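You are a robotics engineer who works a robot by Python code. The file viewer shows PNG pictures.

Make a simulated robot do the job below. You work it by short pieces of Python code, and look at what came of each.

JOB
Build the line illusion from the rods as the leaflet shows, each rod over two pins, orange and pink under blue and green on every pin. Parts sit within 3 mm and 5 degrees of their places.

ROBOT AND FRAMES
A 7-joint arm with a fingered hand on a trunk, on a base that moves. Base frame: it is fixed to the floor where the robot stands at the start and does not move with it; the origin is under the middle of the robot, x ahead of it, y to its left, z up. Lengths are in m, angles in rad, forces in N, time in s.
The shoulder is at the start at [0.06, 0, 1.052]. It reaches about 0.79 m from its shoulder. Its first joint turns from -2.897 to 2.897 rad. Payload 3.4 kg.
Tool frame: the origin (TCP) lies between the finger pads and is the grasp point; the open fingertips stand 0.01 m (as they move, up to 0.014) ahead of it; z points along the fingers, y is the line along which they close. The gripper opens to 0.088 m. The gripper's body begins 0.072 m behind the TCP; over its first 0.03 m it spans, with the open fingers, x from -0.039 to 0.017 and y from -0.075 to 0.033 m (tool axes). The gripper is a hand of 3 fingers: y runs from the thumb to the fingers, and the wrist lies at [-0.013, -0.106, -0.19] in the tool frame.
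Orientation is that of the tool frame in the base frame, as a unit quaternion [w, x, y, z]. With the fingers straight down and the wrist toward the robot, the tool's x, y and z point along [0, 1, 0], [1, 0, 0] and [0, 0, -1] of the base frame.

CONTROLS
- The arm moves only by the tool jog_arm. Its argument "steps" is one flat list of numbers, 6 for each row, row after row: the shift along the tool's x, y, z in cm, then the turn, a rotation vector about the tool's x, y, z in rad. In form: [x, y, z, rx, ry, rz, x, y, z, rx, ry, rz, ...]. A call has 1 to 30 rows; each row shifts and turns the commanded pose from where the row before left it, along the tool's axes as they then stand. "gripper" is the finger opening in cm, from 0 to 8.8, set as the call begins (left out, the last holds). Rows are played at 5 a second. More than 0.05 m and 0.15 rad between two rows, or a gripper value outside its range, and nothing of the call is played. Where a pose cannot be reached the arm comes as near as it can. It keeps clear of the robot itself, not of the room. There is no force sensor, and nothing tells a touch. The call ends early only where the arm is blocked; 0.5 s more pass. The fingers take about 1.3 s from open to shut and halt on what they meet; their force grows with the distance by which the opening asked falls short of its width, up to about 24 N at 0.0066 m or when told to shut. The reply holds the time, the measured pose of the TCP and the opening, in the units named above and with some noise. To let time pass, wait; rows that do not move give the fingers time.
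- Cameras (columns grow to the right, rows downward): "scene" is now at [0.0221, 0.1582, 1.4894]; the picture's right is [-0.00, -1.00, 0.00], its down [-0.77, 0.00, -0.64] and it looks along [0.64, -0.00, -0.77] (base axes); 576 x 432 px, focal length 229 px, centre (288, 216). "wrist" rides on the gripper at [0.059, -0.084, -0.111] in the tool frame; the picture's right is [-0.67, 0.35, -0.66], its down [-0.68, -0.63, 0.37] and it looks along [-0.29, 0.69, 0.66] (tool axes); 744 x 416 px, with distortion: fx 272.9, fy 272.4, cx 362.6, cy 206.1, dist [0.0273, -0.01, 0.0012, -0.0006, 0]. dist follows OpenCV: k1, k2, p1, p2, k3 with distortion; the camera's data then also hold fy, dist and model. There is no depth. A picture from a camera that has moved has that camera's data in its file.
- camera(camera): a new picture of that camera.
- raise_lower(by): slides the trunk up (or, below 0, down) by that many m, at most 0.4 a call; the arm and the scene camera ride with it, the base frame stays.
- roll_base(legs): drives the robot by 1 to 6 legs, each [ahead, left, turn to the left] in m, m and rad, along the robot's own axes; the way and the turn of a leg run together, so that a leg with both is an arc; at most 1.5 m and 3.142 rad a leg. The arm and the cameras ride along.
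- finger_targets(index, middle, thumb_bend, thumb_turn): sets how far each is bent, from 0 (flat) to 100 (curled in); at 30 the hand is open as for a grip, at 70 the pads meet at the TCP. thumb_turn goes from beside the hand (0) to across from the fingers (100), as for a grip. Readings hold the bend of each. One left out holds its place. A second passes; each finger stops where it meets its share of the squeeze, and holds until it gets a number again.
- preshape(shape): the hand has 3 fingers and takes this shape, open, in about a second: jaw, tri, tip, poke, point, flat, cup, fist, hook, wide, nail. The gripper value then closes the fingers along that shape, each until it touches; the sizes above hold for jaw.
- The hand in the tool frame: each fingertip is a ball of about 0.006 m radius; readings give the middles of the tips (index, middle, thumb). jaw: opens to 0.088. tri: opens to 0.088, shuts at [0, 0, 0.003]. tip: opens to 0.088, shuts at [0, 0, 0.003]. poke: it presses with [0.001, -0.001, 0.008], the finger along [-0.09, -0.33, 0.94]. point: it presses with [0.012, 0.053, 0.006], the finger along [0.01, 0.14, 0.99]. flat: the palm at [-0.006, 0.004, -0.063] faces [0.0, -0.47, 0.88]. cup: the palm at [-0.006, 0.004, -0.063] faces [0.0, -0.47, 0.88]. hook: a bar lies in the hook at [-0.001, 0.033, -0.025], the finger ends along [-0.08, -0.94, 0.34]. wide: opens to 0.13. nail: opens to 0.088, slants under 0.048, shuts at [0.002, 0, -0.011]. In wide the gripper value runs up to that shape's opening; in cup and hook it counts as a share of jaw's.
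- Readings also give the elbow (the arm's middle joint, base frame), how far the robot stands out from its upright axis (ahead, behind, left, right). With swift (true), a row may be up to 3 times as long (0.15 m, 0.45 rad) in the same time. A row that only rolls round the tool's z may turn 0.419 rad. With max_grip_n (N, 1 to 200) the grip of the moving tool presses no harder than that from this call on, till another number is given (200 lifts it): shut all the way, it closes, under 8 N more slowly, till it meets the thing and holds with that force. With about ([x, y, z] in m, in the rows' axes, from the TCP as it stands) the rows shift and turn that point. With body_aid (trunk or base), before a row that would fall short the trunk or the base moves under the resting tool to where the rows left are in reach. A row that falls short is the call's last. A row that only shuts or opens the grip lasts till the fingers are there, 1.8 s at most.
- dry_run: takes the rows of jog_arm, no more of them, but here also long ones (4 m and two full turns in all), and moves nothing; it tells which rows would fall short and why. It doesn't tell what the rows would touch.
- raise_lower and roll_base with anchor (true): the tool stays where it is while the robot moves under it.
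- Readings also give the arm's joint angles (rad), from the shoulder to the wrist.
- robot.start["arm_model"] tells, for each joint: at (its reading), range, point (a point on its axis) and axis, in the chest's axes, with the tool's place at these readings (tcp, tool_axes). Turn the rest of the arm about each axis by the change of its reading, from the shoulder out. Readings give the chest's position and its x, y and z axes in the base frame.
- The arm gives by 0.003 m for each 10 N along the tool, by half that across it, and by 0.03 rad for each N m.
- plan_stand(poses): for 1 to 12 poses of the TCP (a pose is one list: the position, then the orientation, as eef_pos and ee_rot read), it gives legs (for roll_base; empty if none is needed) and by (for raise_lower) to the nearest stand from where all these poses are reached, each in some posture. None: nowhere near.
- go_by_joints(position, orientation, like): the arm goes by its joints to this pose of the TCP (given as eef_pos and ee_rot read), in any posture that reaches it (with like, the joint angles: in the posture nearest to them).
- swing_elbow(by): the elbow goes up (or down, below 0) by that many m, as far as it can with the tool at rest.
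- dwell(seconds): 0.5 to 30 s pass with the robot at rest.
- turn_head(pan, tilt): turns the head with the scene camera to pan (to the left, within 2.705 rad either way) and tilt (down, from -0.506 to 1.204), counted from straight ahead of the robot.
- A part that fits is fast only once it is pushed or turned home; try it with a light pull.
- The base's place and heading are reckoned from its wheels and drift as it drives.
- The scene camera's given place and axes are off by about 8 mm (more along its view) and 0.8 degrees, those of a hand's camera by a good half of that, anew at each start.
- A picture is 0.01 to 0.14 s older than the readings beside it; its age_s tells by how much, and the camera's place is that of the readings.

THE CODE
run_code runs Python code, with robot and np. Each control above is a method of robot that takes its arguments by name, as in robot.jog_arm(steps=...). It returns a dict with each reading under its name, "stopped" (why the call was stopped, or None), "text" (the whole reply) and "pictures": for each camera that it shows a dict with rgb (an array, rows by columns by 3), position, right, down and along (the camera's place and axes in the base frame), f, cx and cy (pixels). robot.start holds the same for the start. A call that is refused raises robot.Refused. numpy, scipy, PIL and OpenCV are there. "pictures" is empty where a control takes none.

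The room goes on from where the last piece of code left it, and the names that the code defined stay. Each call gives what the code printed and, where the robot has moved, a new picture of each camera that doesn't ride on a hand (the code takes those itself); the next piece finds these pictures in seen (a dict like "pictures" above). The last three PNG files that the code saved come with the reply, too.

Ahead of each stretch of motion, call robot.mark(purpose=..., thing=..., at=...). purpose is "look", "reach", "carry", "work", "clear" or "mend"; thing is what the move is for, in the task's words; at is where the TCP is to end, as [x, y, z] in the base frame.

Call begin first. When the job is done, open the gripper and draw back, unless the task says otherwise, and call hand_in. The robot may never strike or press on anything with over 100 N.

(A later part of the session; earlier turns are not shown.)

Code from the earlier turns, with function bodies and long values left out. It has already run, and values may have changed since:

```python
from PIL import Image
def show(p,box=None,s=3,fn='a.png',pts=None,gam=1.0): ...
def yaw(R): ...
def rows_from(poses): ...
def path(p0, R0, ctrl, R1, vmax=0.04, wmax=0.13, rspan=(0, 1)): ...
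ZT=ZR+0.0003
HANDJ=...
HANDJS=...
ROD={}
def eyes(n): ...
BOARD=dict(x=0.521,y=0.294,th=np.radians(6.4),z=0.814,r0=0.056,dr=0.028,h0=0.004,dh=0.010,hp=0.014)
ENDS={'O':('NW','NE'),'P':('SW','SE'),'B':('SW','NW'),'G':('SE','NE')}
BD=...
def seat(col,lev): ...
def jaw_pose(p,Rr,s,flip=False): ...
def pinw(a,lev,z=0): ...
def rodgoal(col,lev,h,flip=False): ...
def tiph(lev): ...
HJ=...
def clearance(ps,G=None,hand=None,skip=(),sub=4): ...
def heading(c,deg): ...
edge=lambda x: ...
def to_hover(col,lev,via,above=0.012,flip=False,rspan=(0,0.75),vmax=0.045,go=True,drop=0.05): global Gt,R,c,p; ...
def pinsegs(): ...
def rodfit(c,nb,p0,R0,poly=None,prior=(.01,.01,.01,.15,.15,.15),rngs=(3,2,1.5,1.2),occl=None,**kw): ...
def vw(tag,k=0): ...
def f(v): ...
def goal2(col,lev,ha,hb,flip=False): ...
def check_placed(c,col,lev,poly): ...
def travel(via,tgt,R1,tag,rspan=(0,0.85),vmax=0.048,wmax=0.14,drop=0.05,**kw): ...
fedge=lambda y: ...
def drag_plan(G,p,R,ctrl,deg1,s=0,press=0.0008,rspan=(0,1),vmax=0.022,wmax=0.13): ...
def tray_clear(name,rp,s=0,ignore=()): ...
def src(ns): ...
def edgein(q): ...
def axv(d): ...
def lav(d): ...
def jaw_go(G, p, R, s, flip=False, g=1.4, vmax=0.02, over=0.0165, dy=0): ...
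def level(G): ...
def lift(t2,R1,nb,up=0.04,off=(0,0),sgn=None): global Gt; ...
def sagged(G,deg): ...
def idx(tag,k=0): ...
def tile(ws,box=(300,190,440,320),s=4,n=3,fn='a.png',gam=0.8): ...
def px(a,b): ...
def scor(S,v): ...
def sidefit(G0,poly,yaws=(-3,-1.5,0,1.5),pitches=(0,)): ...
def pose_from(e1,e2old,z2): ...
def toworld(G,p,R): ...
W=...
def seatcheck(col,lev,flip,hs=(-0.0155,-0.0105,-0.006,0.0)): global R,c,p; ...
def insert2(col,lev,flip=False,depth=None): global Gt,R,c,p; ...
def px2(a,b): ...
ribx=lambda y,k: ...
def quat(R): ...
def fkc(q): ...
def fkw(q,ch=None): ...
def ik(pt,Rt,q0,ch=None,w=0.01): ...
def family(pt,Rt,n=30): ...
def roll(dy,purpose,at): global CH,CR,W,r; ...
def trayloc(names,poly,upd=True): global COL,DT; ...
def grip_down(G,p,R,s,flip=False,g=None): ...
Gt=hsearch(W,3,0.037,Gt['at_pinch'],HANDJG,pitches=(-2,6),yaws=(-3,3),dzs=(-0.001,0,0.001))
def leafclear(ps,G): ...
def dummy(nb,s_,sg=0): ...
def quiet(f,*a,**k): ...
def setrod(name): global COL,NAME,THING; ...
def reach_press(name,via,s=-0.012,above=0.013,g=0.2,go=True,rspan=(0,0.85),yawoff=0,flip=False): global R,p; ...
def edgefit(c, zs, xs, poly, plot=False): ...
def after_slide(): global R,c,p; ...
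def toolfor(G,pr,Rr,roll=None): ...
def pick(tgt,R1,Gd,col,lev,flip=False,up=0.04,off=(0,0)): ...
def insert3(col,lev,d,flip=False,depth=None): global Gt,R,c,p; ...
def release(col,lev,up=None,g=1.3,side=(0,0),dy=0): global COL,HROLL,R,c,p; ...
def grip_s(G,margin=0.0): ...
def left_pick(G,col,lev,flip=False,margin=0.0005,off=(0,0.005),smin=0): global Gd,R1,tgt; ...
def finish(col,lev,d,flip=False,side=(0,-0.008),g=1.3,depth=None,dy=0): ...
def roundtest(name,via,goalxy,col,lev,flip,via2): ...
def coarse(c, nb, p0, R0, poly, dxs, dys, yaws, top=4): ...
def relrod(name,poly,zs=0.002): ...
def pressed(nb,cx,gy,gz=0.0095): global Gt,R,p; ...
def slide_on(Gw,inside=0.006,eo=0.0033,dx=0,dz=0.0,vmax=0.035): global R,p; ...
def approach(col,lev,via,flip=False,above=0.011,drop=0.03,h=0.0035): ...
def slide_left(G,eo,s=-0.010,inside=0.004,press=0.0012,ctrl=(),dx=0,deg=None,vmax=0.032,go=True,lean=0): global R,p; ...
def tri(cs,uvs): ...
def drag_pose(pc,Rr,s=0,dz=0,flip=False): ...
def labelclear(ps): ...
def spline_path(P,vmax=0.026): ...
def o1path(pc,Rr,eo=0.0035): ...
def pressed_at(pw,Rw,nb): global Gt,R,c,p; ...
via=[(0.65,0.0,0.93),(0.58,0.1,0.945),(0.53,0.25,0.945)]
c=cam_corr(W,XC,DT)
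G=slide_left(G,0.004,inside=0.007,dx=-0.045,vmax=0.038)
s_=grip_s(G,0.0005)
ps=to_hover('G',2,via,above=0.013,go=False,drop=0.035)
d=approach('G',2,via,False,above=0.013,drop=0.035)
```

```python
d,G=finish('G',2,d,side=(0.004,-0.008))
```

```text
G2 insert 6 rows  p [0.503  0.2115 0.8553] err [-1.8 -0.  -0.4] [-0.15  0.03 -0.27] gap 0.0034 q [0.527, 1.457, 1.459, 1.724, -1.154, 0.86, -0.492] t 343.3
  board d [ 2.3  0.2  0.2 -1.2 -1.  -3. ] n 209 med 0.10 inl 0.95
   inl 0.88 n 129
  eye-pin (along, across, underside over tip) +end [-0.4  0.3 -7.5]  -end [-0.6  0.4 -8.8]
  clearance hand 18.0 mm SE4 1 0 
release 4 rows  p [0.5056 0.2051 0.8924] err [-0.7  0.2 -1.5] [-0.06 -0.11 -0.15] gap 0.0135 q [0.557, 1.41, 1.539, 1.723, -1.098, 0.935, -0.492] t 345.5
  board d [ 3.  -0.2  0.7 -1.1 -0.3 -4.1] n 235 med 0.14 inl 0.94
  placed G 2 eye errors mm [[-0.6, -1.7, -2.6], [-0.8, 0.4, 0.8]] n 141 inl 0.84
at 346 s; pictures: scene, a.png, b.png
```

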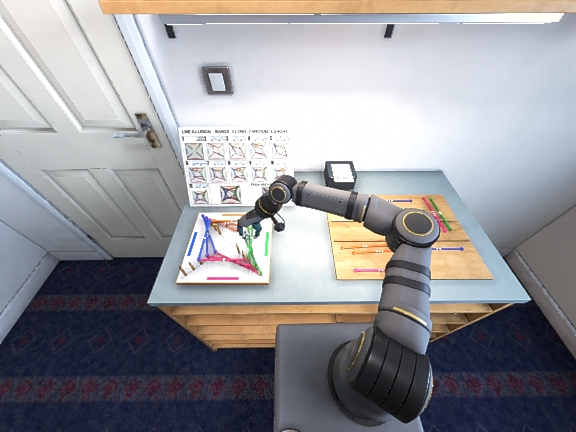

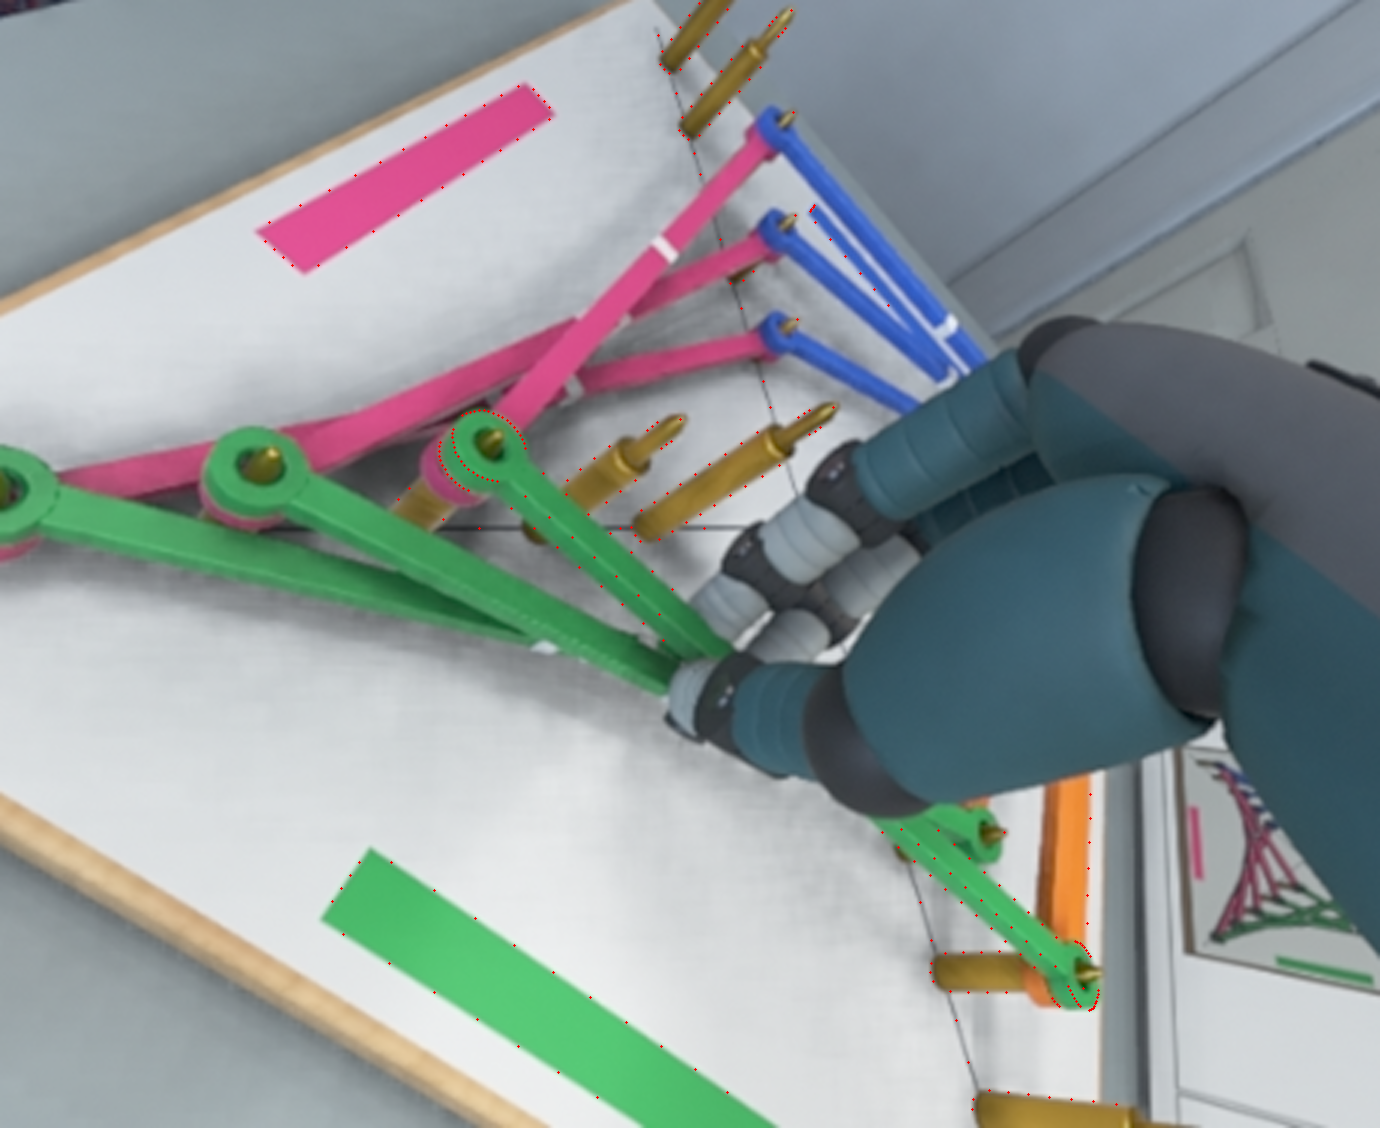

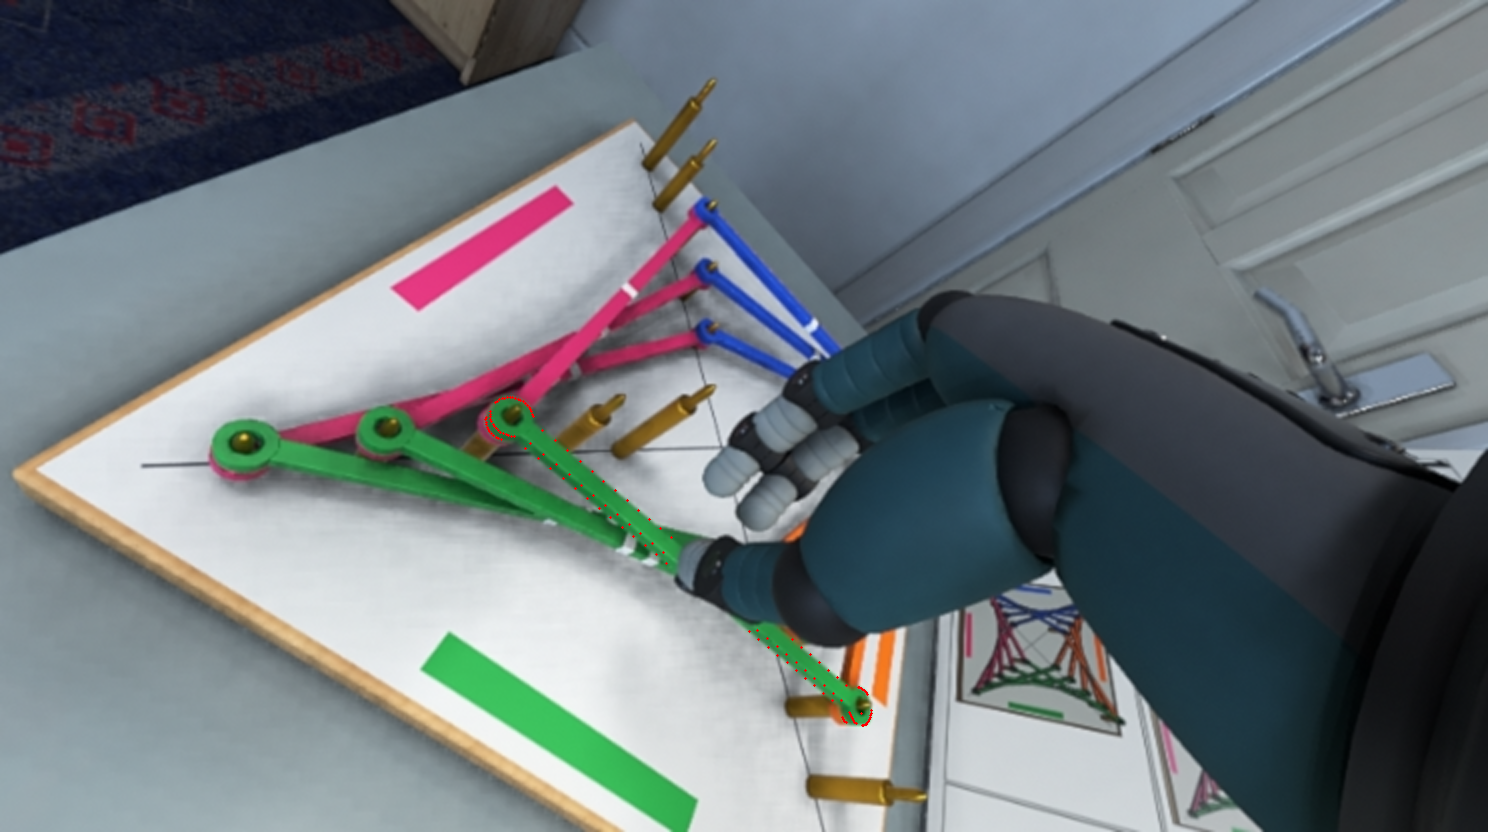

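```python
a=show(W,(220,170,320,250),7,None);b=show(W,(380,310,480,390),7,None);Image.fromarray(np.hstack([a,b])).save('a.png')
pr,Rr=rodgoal('G',2,seat('G',2)+0.0007)
F=rodfit(c,1,pr,Rr,HANDJ,rngs=(1.2,1.0),prior=(.001,.001,.002,.03,.02,.005),occl=pinsegs());print(((F['eyes']-np.array([pinw(e,2,seat('G',2)) for e in ENDS['G']]))@Rr*1000).round(1),F['inl'])
print([ (l,round(BOARD['z']+tiph(l),4)) for l in range(5)])
for col in 'OPBG':
  for lev in(3,4):
    for fl in((False,True) if col=='G' else(False,)):
      for s_ in((0.02,0.028,0.036) if not fl else(-0.01,0,0.01)):
        H=dummy([3,2,1,2,3][lev],s_);b=toolfor(H,*goal2(col,lev,-0.0105 if col in'OP' else -0.0085,-0.0105 if col in'OP' else -0.0085,fl));print(col,lev,fl,s_,b[0].round(3),round(yaw(b[1])),end='');clearance([b,b])
via1=[(0.56,0.12,0.92),(0.57,-0.05,0.92)];via=[(0.58,0.0,0.92),(0.6,0.1,0.95),(0.6,0.22,0.95)]
roundtest('O2b',via1,(0.535,-0.07),'O',3,False,via)
```

```text
[[-0.5 -1.  -1.4]
 [-0.6  0.5  0.9]] 0.8156028368794326
[(0, np.float64(0.8364)), (1, np.float64(0.8468)), (2, np.float64(0.8571)), (3, np.float64(0.8675)), (4, np.float64(0.8779))]
O 3 False 0.02 [0.596 0.302 0.863] 20  clearance hand 4.7 mm O2 0 0 
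O 3 False 0.028 [0.593 0.309 0.863] 20  clearance hand 4.7 mm O2 0 0 
O 3 False 0.036 [0.59  0.317 0.863] 20  clearance hand 4.7 mm O2 3 0 
O 4 False 0.02 [0.594 0.28  0.874] 32  clearance hand 15.2 mm O2 3 0 
O 4 False 0.028 [0.59  0.287 0.874] 32  clearance hand 15.2 mm O2 3 0 
O 4 False 0.036 [0.585 0.293 0.874] 32  clearance hand 15.8 mm O2 3 0 
P 3 False 0.02 [0.434 0.325 0.863] 20  clearance hand 4.7 mm P2 0 0 
P 3 False 0.028 [0.432 0.332 0.863] 20  clearance hand 4.7 mm P2 0 0 
P 3 False 0.036 [0.429 0.34  0.863] 20  clearance hand 4.7 mm P2 3 0 
P 4 False 0.02 [0.428 0.342 0.874] 32  clearance hand 11.3 mm SW2 0 0 
P 4 False 0.028 [0.424 0.349 0.874] 32  clearance hand 8.7 mm SW2 0 0 
P 4 False 0.036 [0.42  0.356 0.874] 32  clearance hand 9.4 mm SW2 0 0 
B 3 False 0.02 [0.475 0.373 0.865] 82  clearance hand 0.9 mm B2 6 0 
B 3 False 0.028 [0.467 0.374 0.865] 82  clearance hand 0.4 mm B2 6 0 
B 3 False 0.036 [0.459 0.376 0.865] 82  clearance hand 0.2 mm B2 6 0 
B 4 False 0.02 [0.456 0.376 0.876] 69  clearance hand 10.6 mm B2 6 0 
B 4 False 0.028 [0.449 0.378 0.876] 69  clearance hand 9.1 mm SW2 6 0 
B 4 False 0.036 [0.441 0.381 0.876] 69  clearance hand 7.7 mm SW2 6 0 
G 3 False 0.02 [0.531 0.22  0.865] 82  clearance hand 0.9 mm G2 6 0 
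G 3 False 0.028 [0.523 0.221 0.865] 82  clearance hand 0.4 mm G2 6 0 
G 3 False 0.036 [0.515 0.222 0.865] 82  clearance hand 0.2 mm G2 6 0 
G 3 True -0.01 [0.541 0.22  0.865] -98  clearance hand 1.9 mm G2 3 0 
G 3 True 0 [0.551 0.219 0.865] -98  clearance hand 2.6 mm G2 3 0 
G 3 True 0.01 [0.561 0.218 0.865] -98  clearance hand 1.7 mm G2 6 0 
G 4 False 0.02 [0.551 0.226 0.876] 69  clearance hand 10.6 mm G2 6 0 
G 4 False 0.028 [0.544 0.229 0.876] 69  clearance hand 11.0 mm G2 6 0 
G 4 False 0.036 [0.536 0.232 0.876] 69  clearance hand 12.0 mm G2 6 0 
G 4 True -0.01 [0.561 0.224 0.876] -111  clearance hand 12.2 mm G2 3 0 
G 4 True 0 [0.571 0.221 0.876] -111  clearance hand 12.0 mm G2 6 0 
G 4 True 0.01 [0.58  0.217 0.876] -111  clearance hand 10.9 mm G2 6 0 
  clearance hand 30.8 mm G2 3 0 
18 every row is in reach
fingertips at the last pose, as now bent (base frame): [[0.583, -0.181, 0.83], [0.585, -0.196, 0.83], [0.558, -0.192, 0.831]]
15 every row is in reach
fingertips at the last pose, as now bent (base frame): [[0.606, 0.315, 0.861], [0.61, 0.3, 0.861], [0.583, 0.3, 0.862]]
at 346 s; pictures: scene, a.png
```

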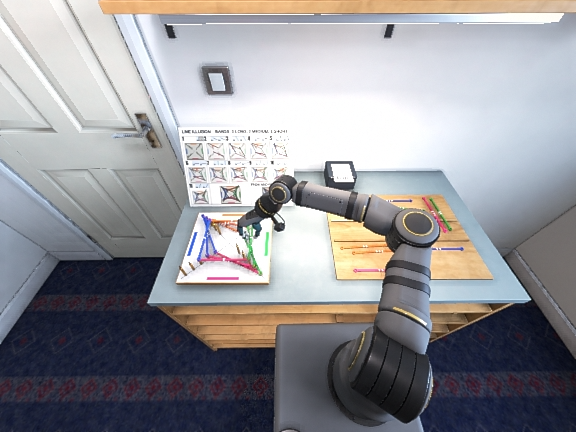

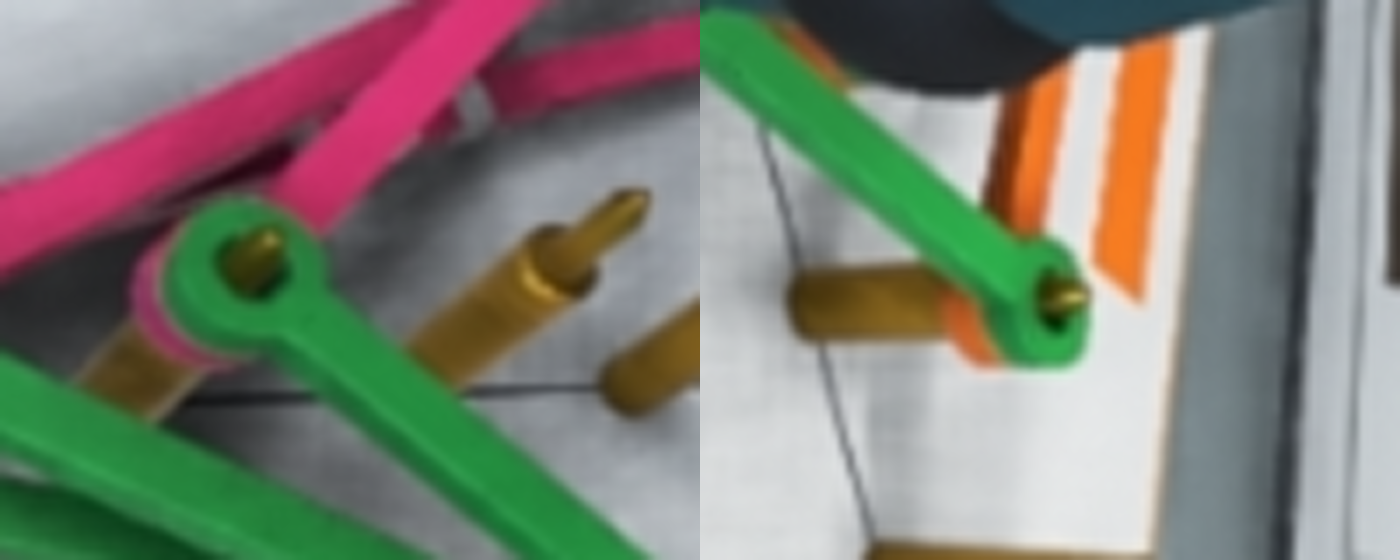

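```python
G=reach_press('O2b',via1,s=-0.010,above=0.012)
show(W,None,2,'a.png',pts=G['uv'])
trayloc(['O3b','P2b','B2b'],HANDJS,upd=False)
ps,rp=slide_left(G,0.004,inside=0.007,dx=0.002,vmax=0.03,go=False);print(rp[-1][0])
```

```text
clearance hand 30.8 mm G2 3 0 
O2b hover 16 rows  p [ 0.5695 -0.1878  0.8302] err [-0.1 -0.6 -2.7] [-0.18 -0.09 -0.47] gap 0.0025 q [1.571, 0.99, 1.216, 2.204, -1.798, 0.419, 0.813] t 349.2
   O2b off map [-0.1  0.5 -0.9] n 207 inl 0.89
mid [ 563.3  -176.79  809.95] eyes [[549.0, -96.3, 809.9], [577.6, -257.3, 810.0]] yaw 100.09 pitch(+end down) -0.06 roll -1.5 med 0.12 n 207 inl 0.89
   O3b [[-1.0, 0.4, -0.8], [-3.3, 0.0, -0.9]] 167 0.92
   P2b [[-0.2, 0.2, -0.0], [8.8, 1.4, -0.0]] 20 0.5
   B2b [[0.0, 0.0, 0.0], [0.0, 0.0, 0.0]] 0 0.0
  rod clear 11.8 mm of O3b | press point 18.1 mm from O3b
every row is in reach
fingertips at the last pose, as now bent (base frame): [[0.561, -0.072, 0.827], [0.563, -0.086, 0.827], [0.547, -0.079, 0.827]]
[ 0.5462 -0.0695  0.81  ]
at 349 s; pictures: scene, a.png
```

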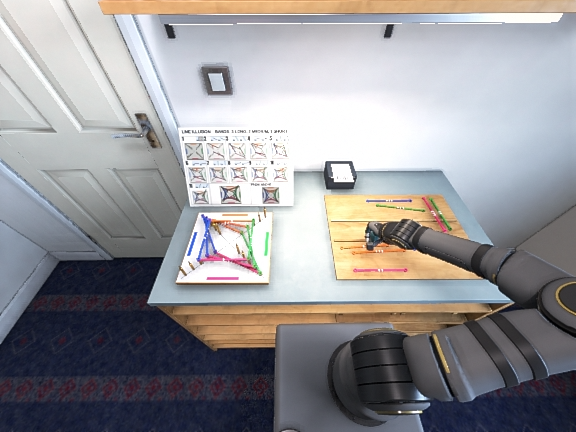

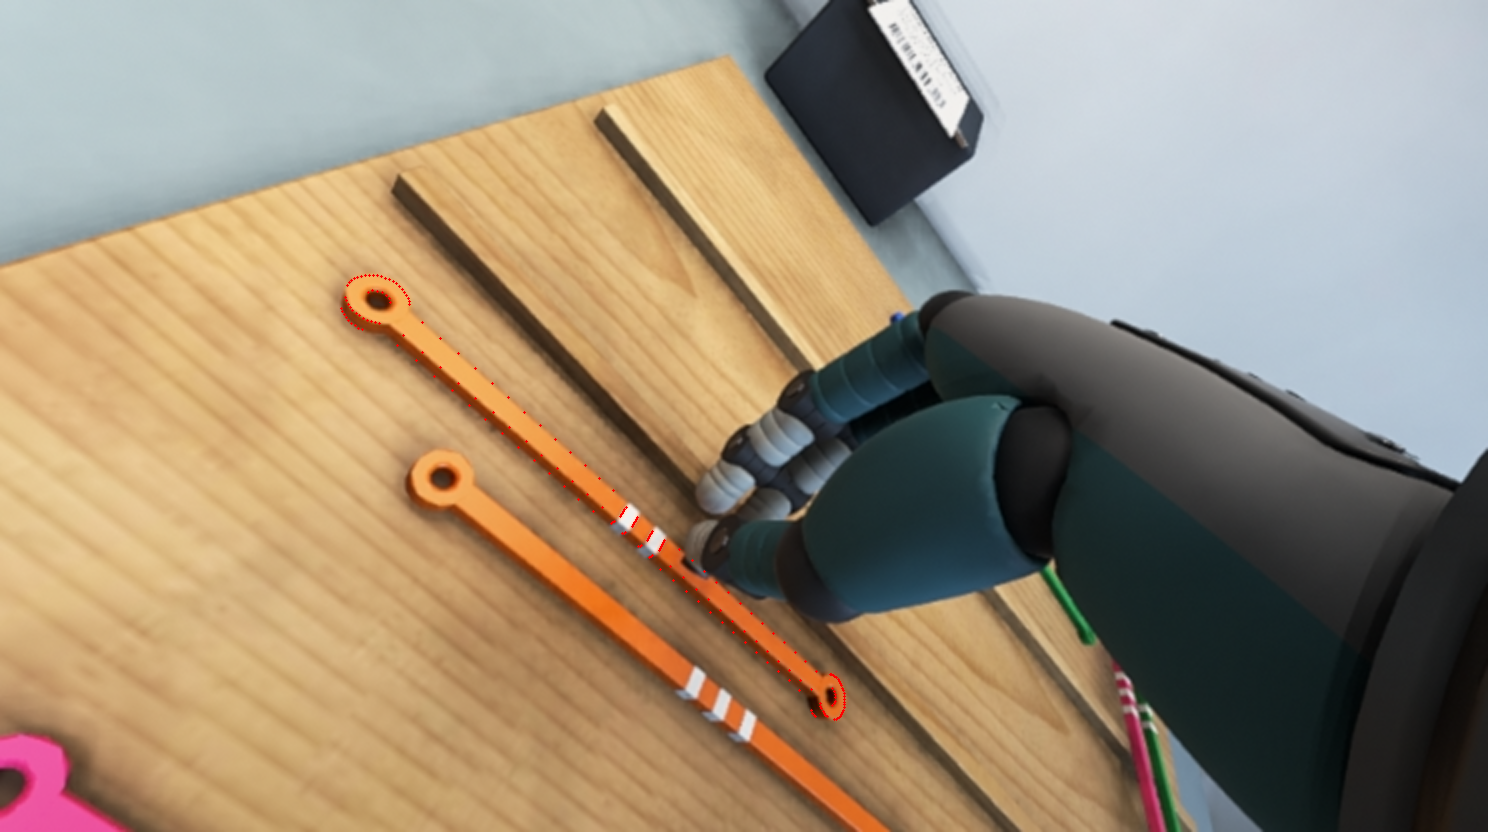

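```python
G=slide_left(G,0.004,inside=0.007,dx=0.002,vmax=0.03)
```

```text
rod clear 11.8 mm of O3b | press point 18.1 mm from O3b
O2b slide 12 rows  p [ 0.5518 -0.0763  0.8286] err [-1.6  2.1  0.8] [0.07 0.31 0.25] gap 0.0028 q [1.361, 1.091, 1.309, 2.349, -2.1, 0.724, 1.297] t 352.1
   O2b off map [ 0.5  3.4 -0. ] n 204 inl 0.95
   edge offset 5.2 mm, n 26, spread 0.2
mid [546.72 -66.15 810.85] eyes [[531.6, 14.2, 810.9], [561.8, -146.5, 810.8]] yaw 100.65 pitch(+end down) 0.03 roll -1.2 med 0.13 n 204 inl 0.95
   middle inside the edge by 4.9 mm
at 352 s; pictures: scene, a.png
```

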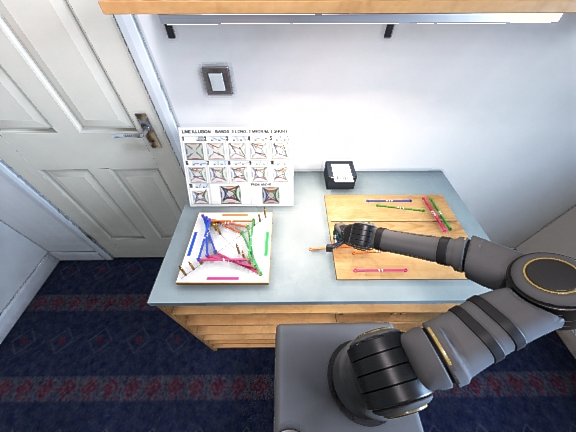

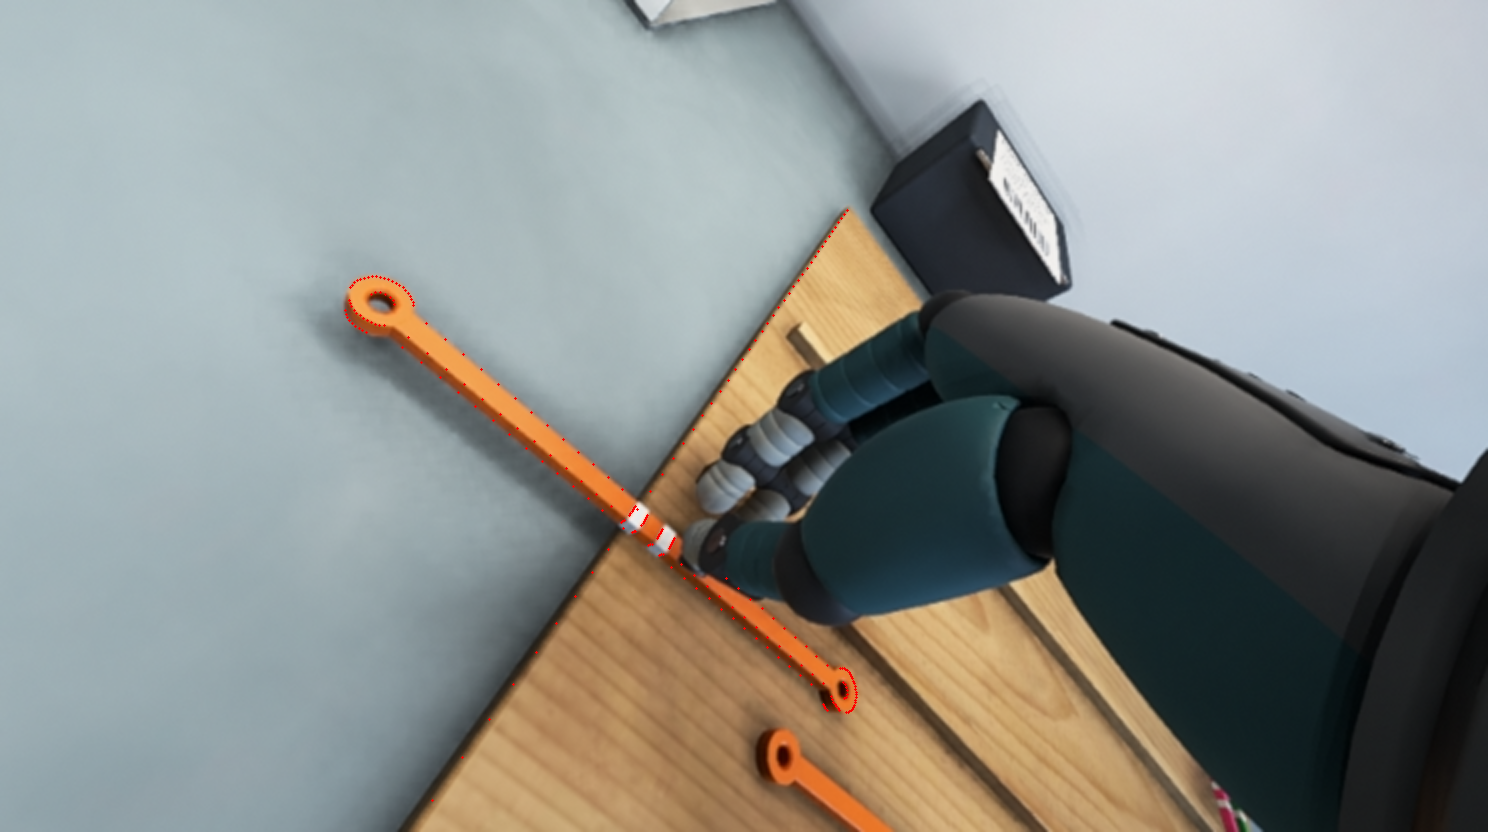

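```python
left_pick(G,'O',3)
via=[(0.55,0.03,0.92),(0.57,0.12,0.95),(0.58,0.22,0.95)]
ps=to_hover('O',3,via,above=0.013,go=False,drop=0.04);leafclear(ps,Gt)
show(W,None,2,'a.png',pts=Gt['uv'])
```

```text
jaw down 5 rows  p [ 0.5436 -0.0489  0.8131] err [ 2.1 -4.   0.6] [ 0.08 -0.08 -0.06] gap 0.013 q [1.265, 1.152, 1.281, 2.375, -2.203, 0.819, 1.405] t 353.4
   at pinch [0.  0.5 2.8] inl 0.97 145
mid [-20.95   0.51   2.83] eyes [[60.8, 0.6, 2.7], [-102.7, 0.4, 2.9]] yaw 0.04 pitch(+end down) -0.07 roll 1.4 med 0.15 n 145 inl 0.97
close 4 rows  p [ 0.5407 -0.0486  0.813 ] err [-0.2 -3.5  1.8] [ 0.16 -0.06  0.01] gap 0.0035 q [1.267, 1.154, 1.278, 2.381, -2.211, 0.82, 1.41] t 354.7
mid [-20.76   1.19   0.78] eyes [[60.9, 2.5, 3.9], [-102.4, -0.1, -2.3]] yaw 0.89 pitch(+end down) 2.15 roll -0.4 med 0.14 n 152 inl 0.98
    at pinch [0.  1.5 1.6]
lift 4 rows  p [ 0.5409 -0.0444  0.8522] err [ 0.1 -4.3  0.9] [ 0.15 -0.28  0.05] gap 0.0034 q [1.314, 1.061, 1.417, 2.396, -2.021, 0.817, 1.34] t 356.1
mid [-20.97   1.21   1.02] eyes [[60.8, 2.7, 1.1], [-102.7, -0.3, 1.0]] yaw 1.06 pitch(+end down) 0.04 roll -2.5 med 0.14 n 150 inl 0.97
    at pinch [0.  1.6 1. ]
  clearance hand 27.7 mm O2 0 11 | rod 12.3 mm (np.str_('NW3'), 11)
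  rows 12 yaw 20.9
every row is in reach
fingertips at the last pose, as now bent (base frame): [[0.598, 0.31, 0.883], [0.604, 0.296, 0.883], [0.586, 0.299, 0.884]]
  ahead of the leaflet foot by 80 mm
at 356 s; pictures: scene, a.png
```

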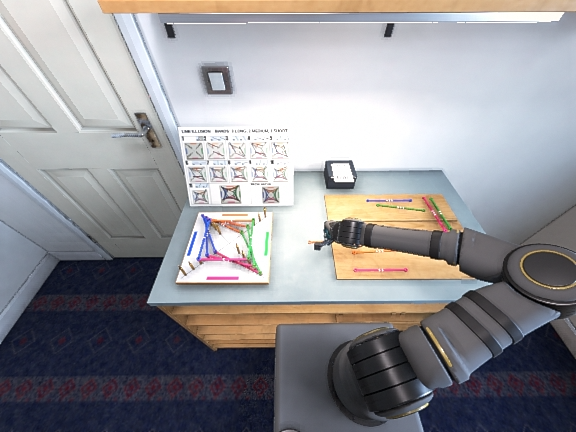

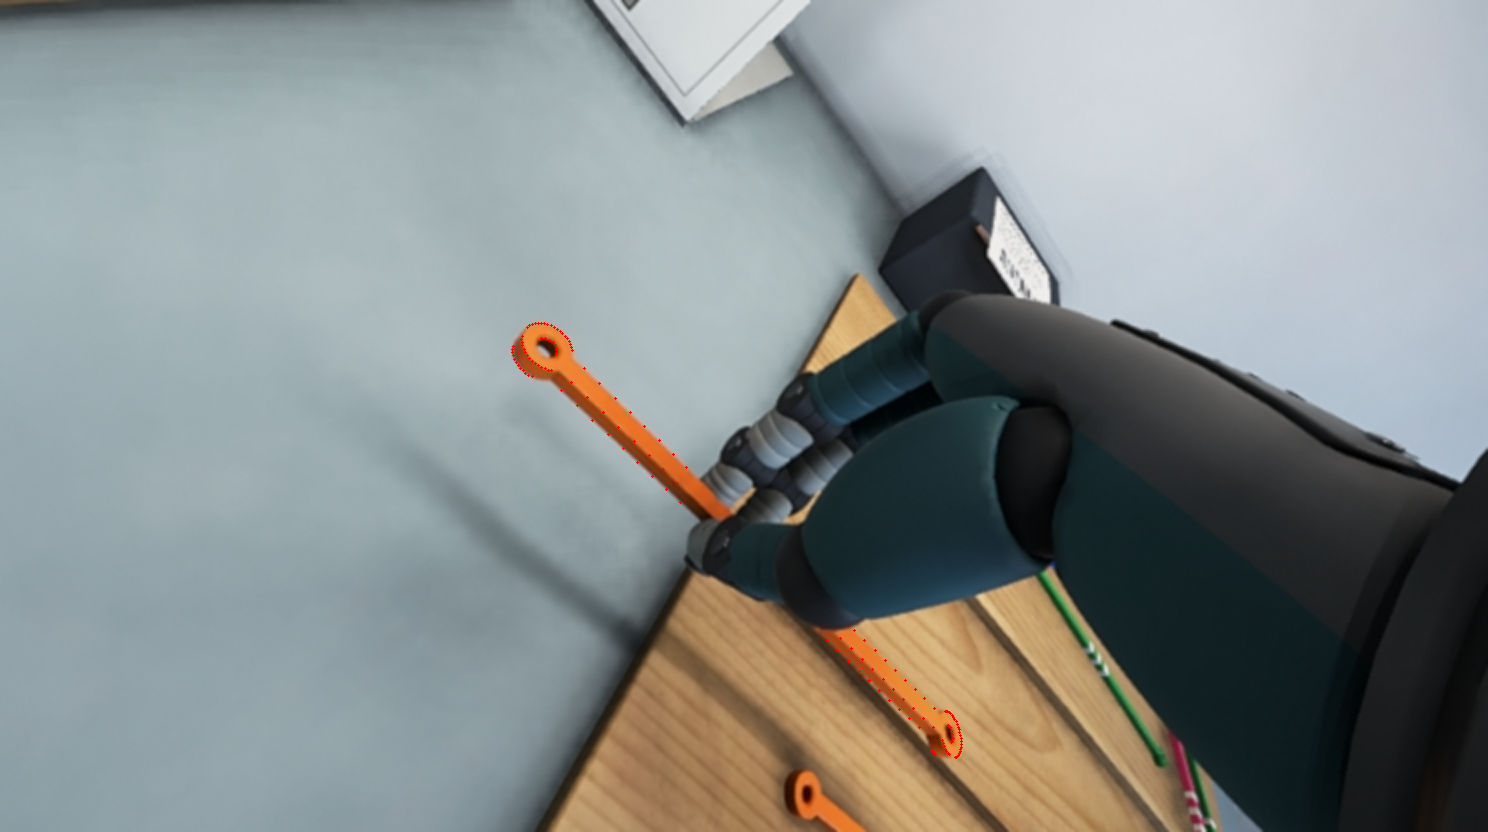

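```python
d=approach('O',3,via,False,above=0.013,drop=0.04)
```

```text
clearance hand 27.7 mm O2 0 11 | rod 12.3 mm (np.str_('NW3'), 11)
  rows 12 yaw 20.9
O3 hover 12 rows  p [0.5921 0.3023 0.8857] err [-0.6  0.8  0.2] [-0.2   0.15  0.16] gap 0.0028 q [-0.016, 1.215, 1.237, 1.351, -1.768, 1.056, 1.251] t 360.1
mid [-21.13   1.61   2.33] eyes [[60.6, 3.5, -0.1], [-102.8, -0.2, 4.7]] yaw 1.30 pitch(+end down) -1.67 roll -2.2 med 0.18 n 151 inl 0.87
    at pinch [0.  2.1 1.7]
  board d [ 1.7 -0.2  1.4 -0.5 -3.1 -2.6] n 131 med 0.17 inl 0.89
  eye-pin (along, across, underside over tip) +end [-0.   0.2 15.4]  -end [-0.2  1.7 10.3]
O3 near 3 rows  p [0.5914 0.3026 0.8755] err [-3.2  0.3 -2. ] [ 0.26 -0.08 -0.14] gap 0.0023 q [-0.04, 1.244, 1.234, 1.319, -1.789, 1.08, 1.223] t 361.3
mid [-21.06   0.62   1.42] eyes [[60.6, 2.8, -1.0], [-102.7, -1.6, 3.9]] yaw 1.53 pitch(+end down) -1.72 roll -2.7 med 0.20 n 151 inl 0.82
    at pinch [0.  1.2 0.8]
  board d [ 3.1 -0.2  1.9 -2.  -2.5 -2.2] n 138 med 0.18 inl 0.87
  eye-pin (along, across, underside over tip) +end [-0.2  0.7  4.5]  -end [-0.4  1.4  5. ]
at 361 s; pictures: scene, a.png
```

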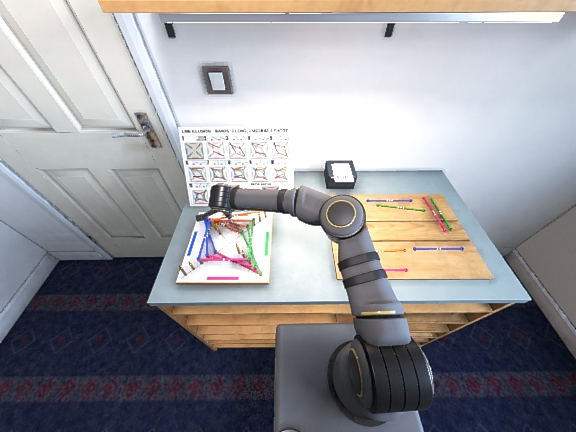

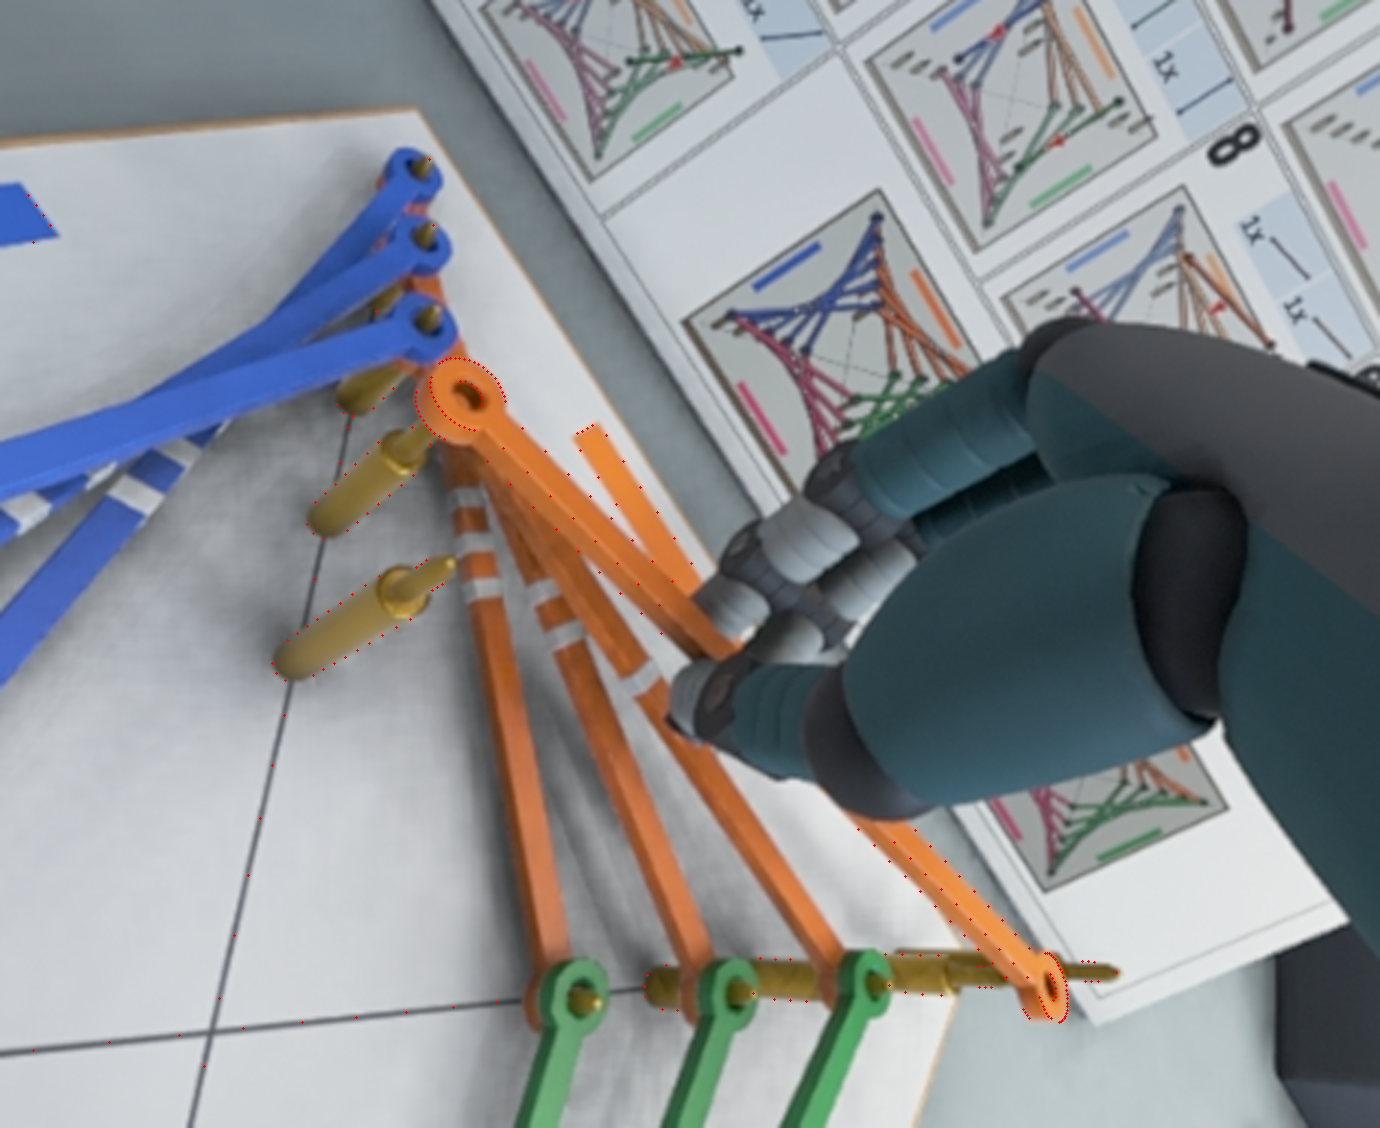

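```python
d,G=finish('O',3,d,side=(-0.004,-0.008))
```

```text
O3 insert 6 rows  p [0.5934 0.3027 0.8608] err [-2.2  0.1 -1.7] [ 0.16  0.32 -0.38] gap 0.0035 q [-0.042, 1.265, 1.208, 1.323, -1.808, 1.045, 1.243] t 363.2
  board d [ 2.5  0.6  0.8 -2.8 -0.6 -3.9] n 130 med 0.16 inl 0.86
   inl 0.73 n 127
  eye-pin (along, across, underside over tip) +end [ -0.   -1.1 -11.2]  -end [ -0.3  -0.6 -13.8]
  clearance hand 21.2 mm O2 0 0 
release 4 rows  p [0.5908 0.2949 0.8941] err [1.  0.4 0.2] [-0.06  0.15 -0.06] gap 0.0113 q [0.003, 1.189, 1.25, 1.374, -1.745, 1.079, 1.216] t 365.4
  board d [ 1.3 -0.2  1.5 -1.7 -0.2 -3.8] n 144 med 0.14 inl 0.90
  placed O 3 eye errors mm [[-0.4, -0.4, 1.1], [-0.6, -0.5, 0.9]] n 139 inl 0.79
at 365 s; pictures: scene, a.png, b.png
```

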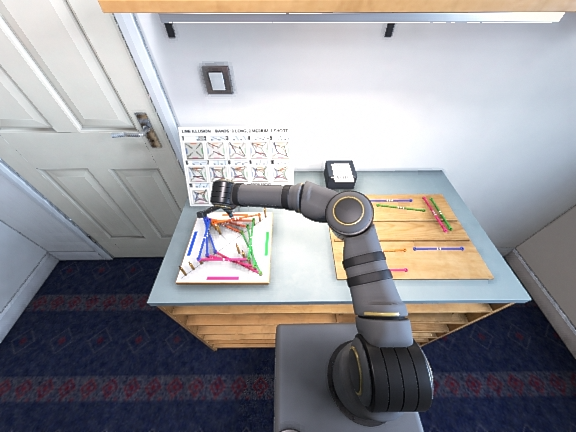

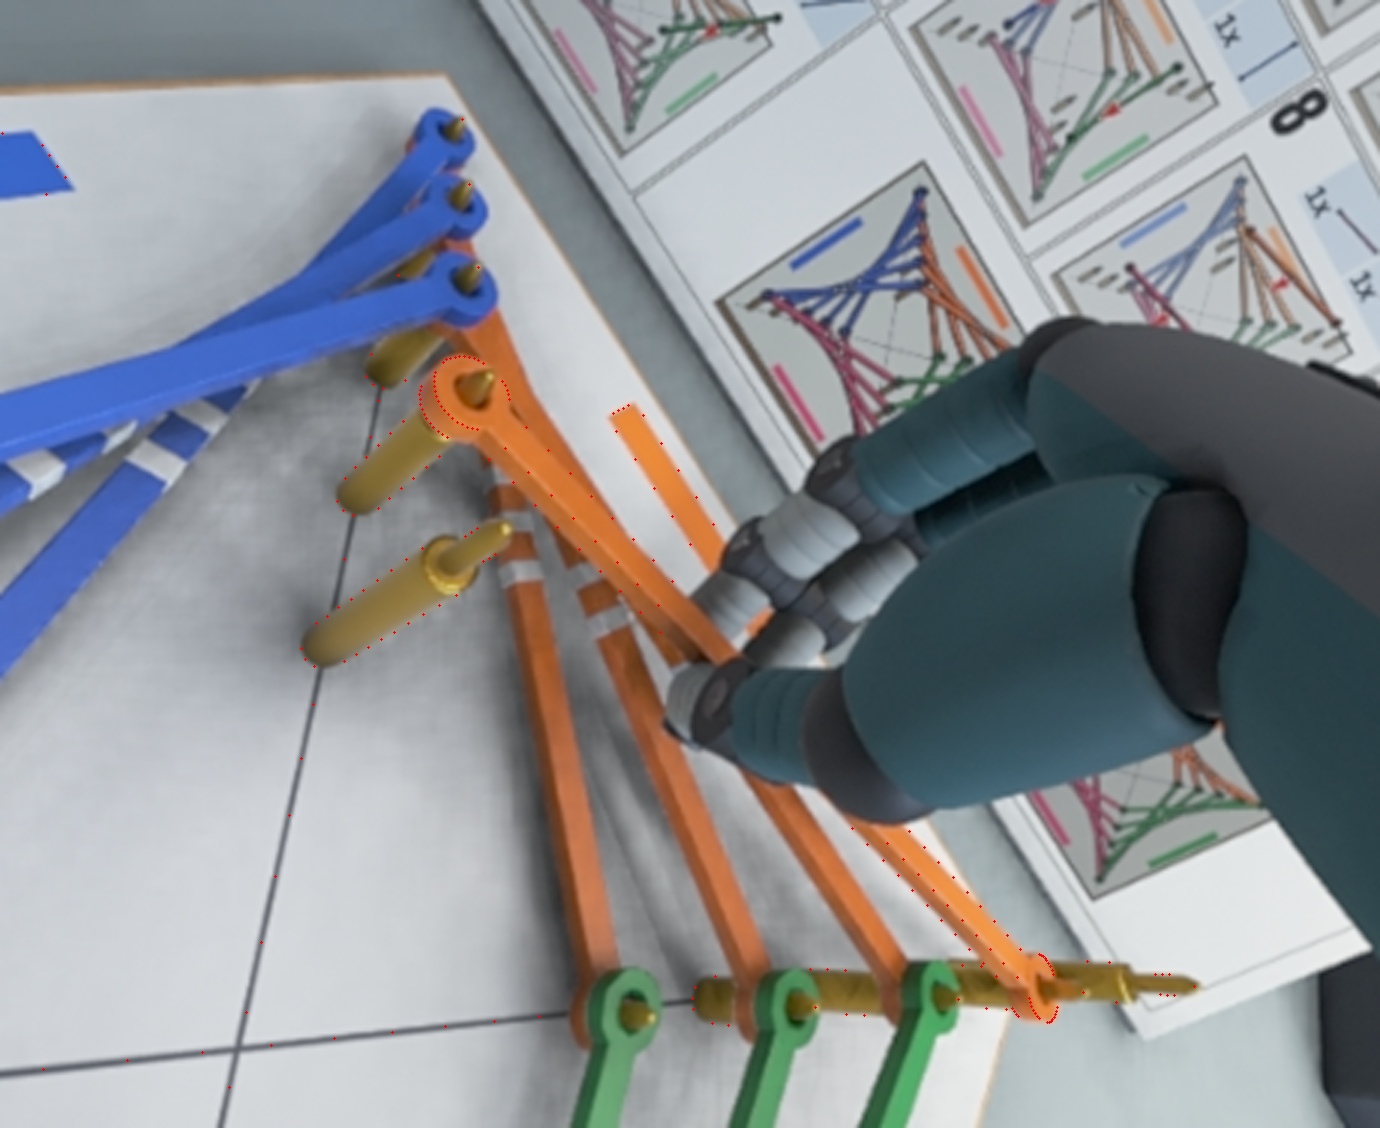

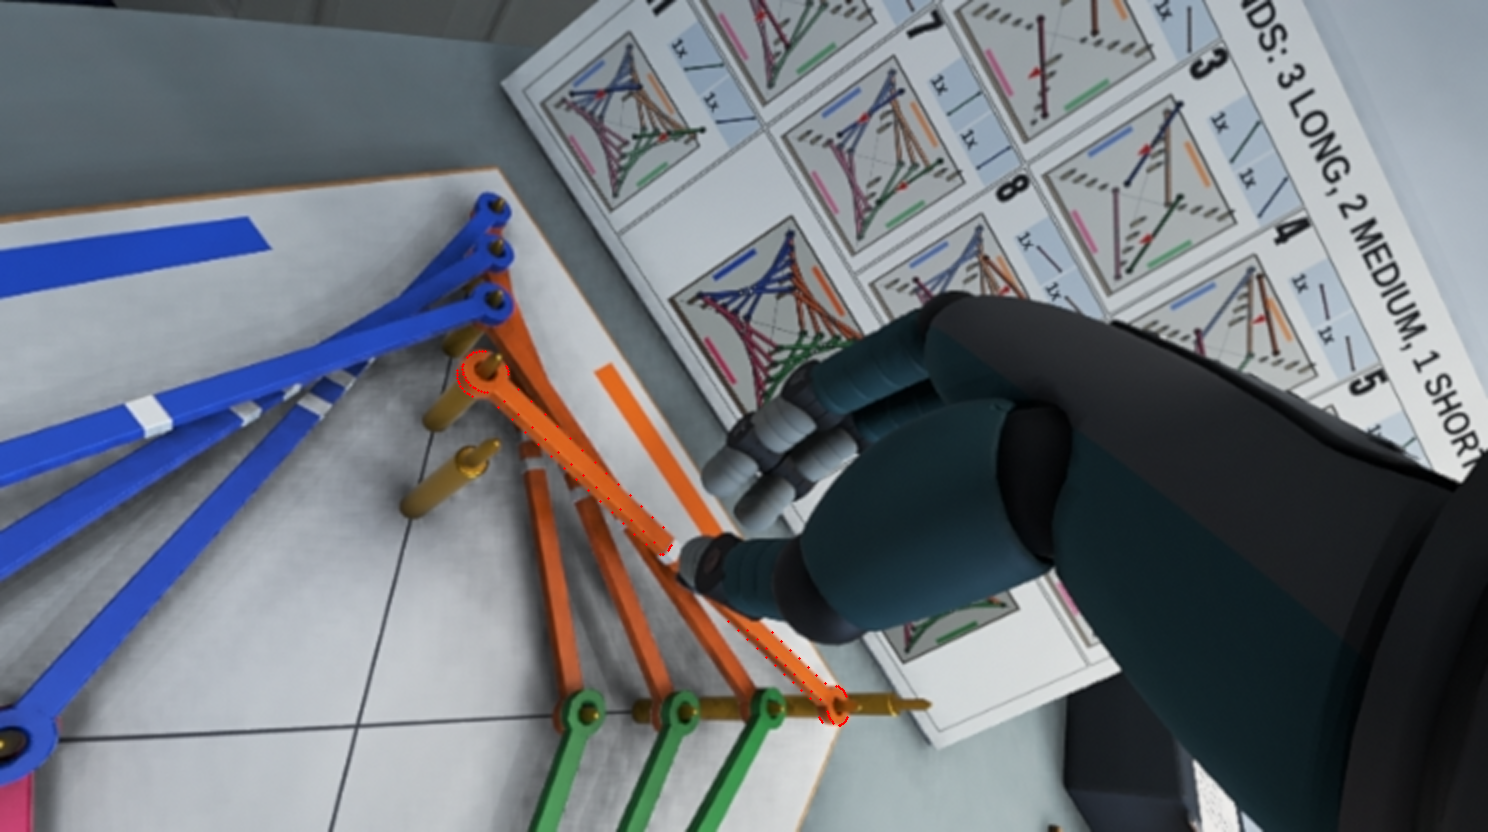

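```python
print(eyes('O3b'),eyes('P2b'))
via1=[(0.56,0.15,0.93),(0.56,-0.1,0.92)]
ps0=reach_press('P2b',via1,s=-0.008,above=0.012,go=False)
pc,Rr=ROD['P2b']
for gx in(0.505,0.512,0.52):
  for hd in(6.2,0):
    goal=np.array([gx,edge(gx)+0.0045-0.006,ZT])
    rp=path(pc,Rr,[np.array([0.50,-0.19,ZT]),np.array([gx-0.002,-0.14,ZT]),goal],heading(pc,hd)[1],vmax=0.03)
    b=[drag_pose(x,y,-0.008,0) for x,y in rp]
    t2,R2=jaw_pose(goal,rp[-1][1],0.023)
    al=ps0[::3]+[ps0[-1]]+b+[(t2,R2),(t2+[0,0,0.04],R2)]
    print(gx,hd,len(al),robot.dry_run(steps=rows_from(al))['text'][:330].replace('\n',' '));tray_clear('P2b',rp,-0.008)
```

```text
[[ 0.5346 -0.1367  0.8109]
 [ 0.5662 -0.311   0.8109]] [[ 0.4677 -0.1367  0.8109]
 [ 0.4853 -0.2993  0.8109]]
  clearance hand 25.7 mm O3 0 0 
17 every row is in reach
fingertips at the last pose, as now bent (base frame): [[0.494, -0.219, 0.828], [0.495, -0.233, 0.828], [0.47, -0.228, 0.83]]
0.505 6.2 17 every row is in reach fingertips at the last pose, as now bent (base frame): [[0.514, -0.042, 0.848], [0.515, -0.056, 0.848], [0.489, -0.051, 0.85]]
  rod clear 13.5 mm of O3b | press point 26.3 mm from O3b
0.505 0 17 every row is in reach fingertips at the last pose, as now bent (base frame): [[0.517, -0.044, 0.848], [0.517, -0.058, 0.848], [0.492, -0.05, 0.85]]
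  rod clear 20.5 mm of O3b | press point 26.8 mm from O3b
0.512 6.2 17 every row is in reach fingertips at the last pose, as now bent (base frame): [[0.521, -0.042, 0.848], [0.522, -0.056, 0.848], [0.496, -0.051, 0.85]]
  rod clear 6.5 mm of O3b | press point 21.3 mm from O3b
0.512 0 17 every row is in reach fingertips at the last pose, as now bent (base frame): [[0.524, -0.043, 0.848], [0.524, -0.057, 0.848], [0.499, -0.049, 0.85]]
  rod clear 13.6 mm of O3b | press point 21.8 mm from O3b
0.52 6.2 17 every row is in reach fingertips at the last pose, as now bent (base frame): [[0.529, -0.041, 0.848], [0.53, -0.055, 0.848], [0.504, -0.05, 0.85]]
  rod clear -1.6 mm of O3b | press point 15.7 mm from O3b
0.52 0 17 every row is in reach fingertips at the last pose, as now bent (base frame): [[0.532, -0.042, 0.848], [0.532, -0.056, 0.848], [0.507, -0.048, 0.85]]
  rod clear 5.6 mm of O3b | press point 16.2 mm from O3b
at 365 s; pictures: scene
```

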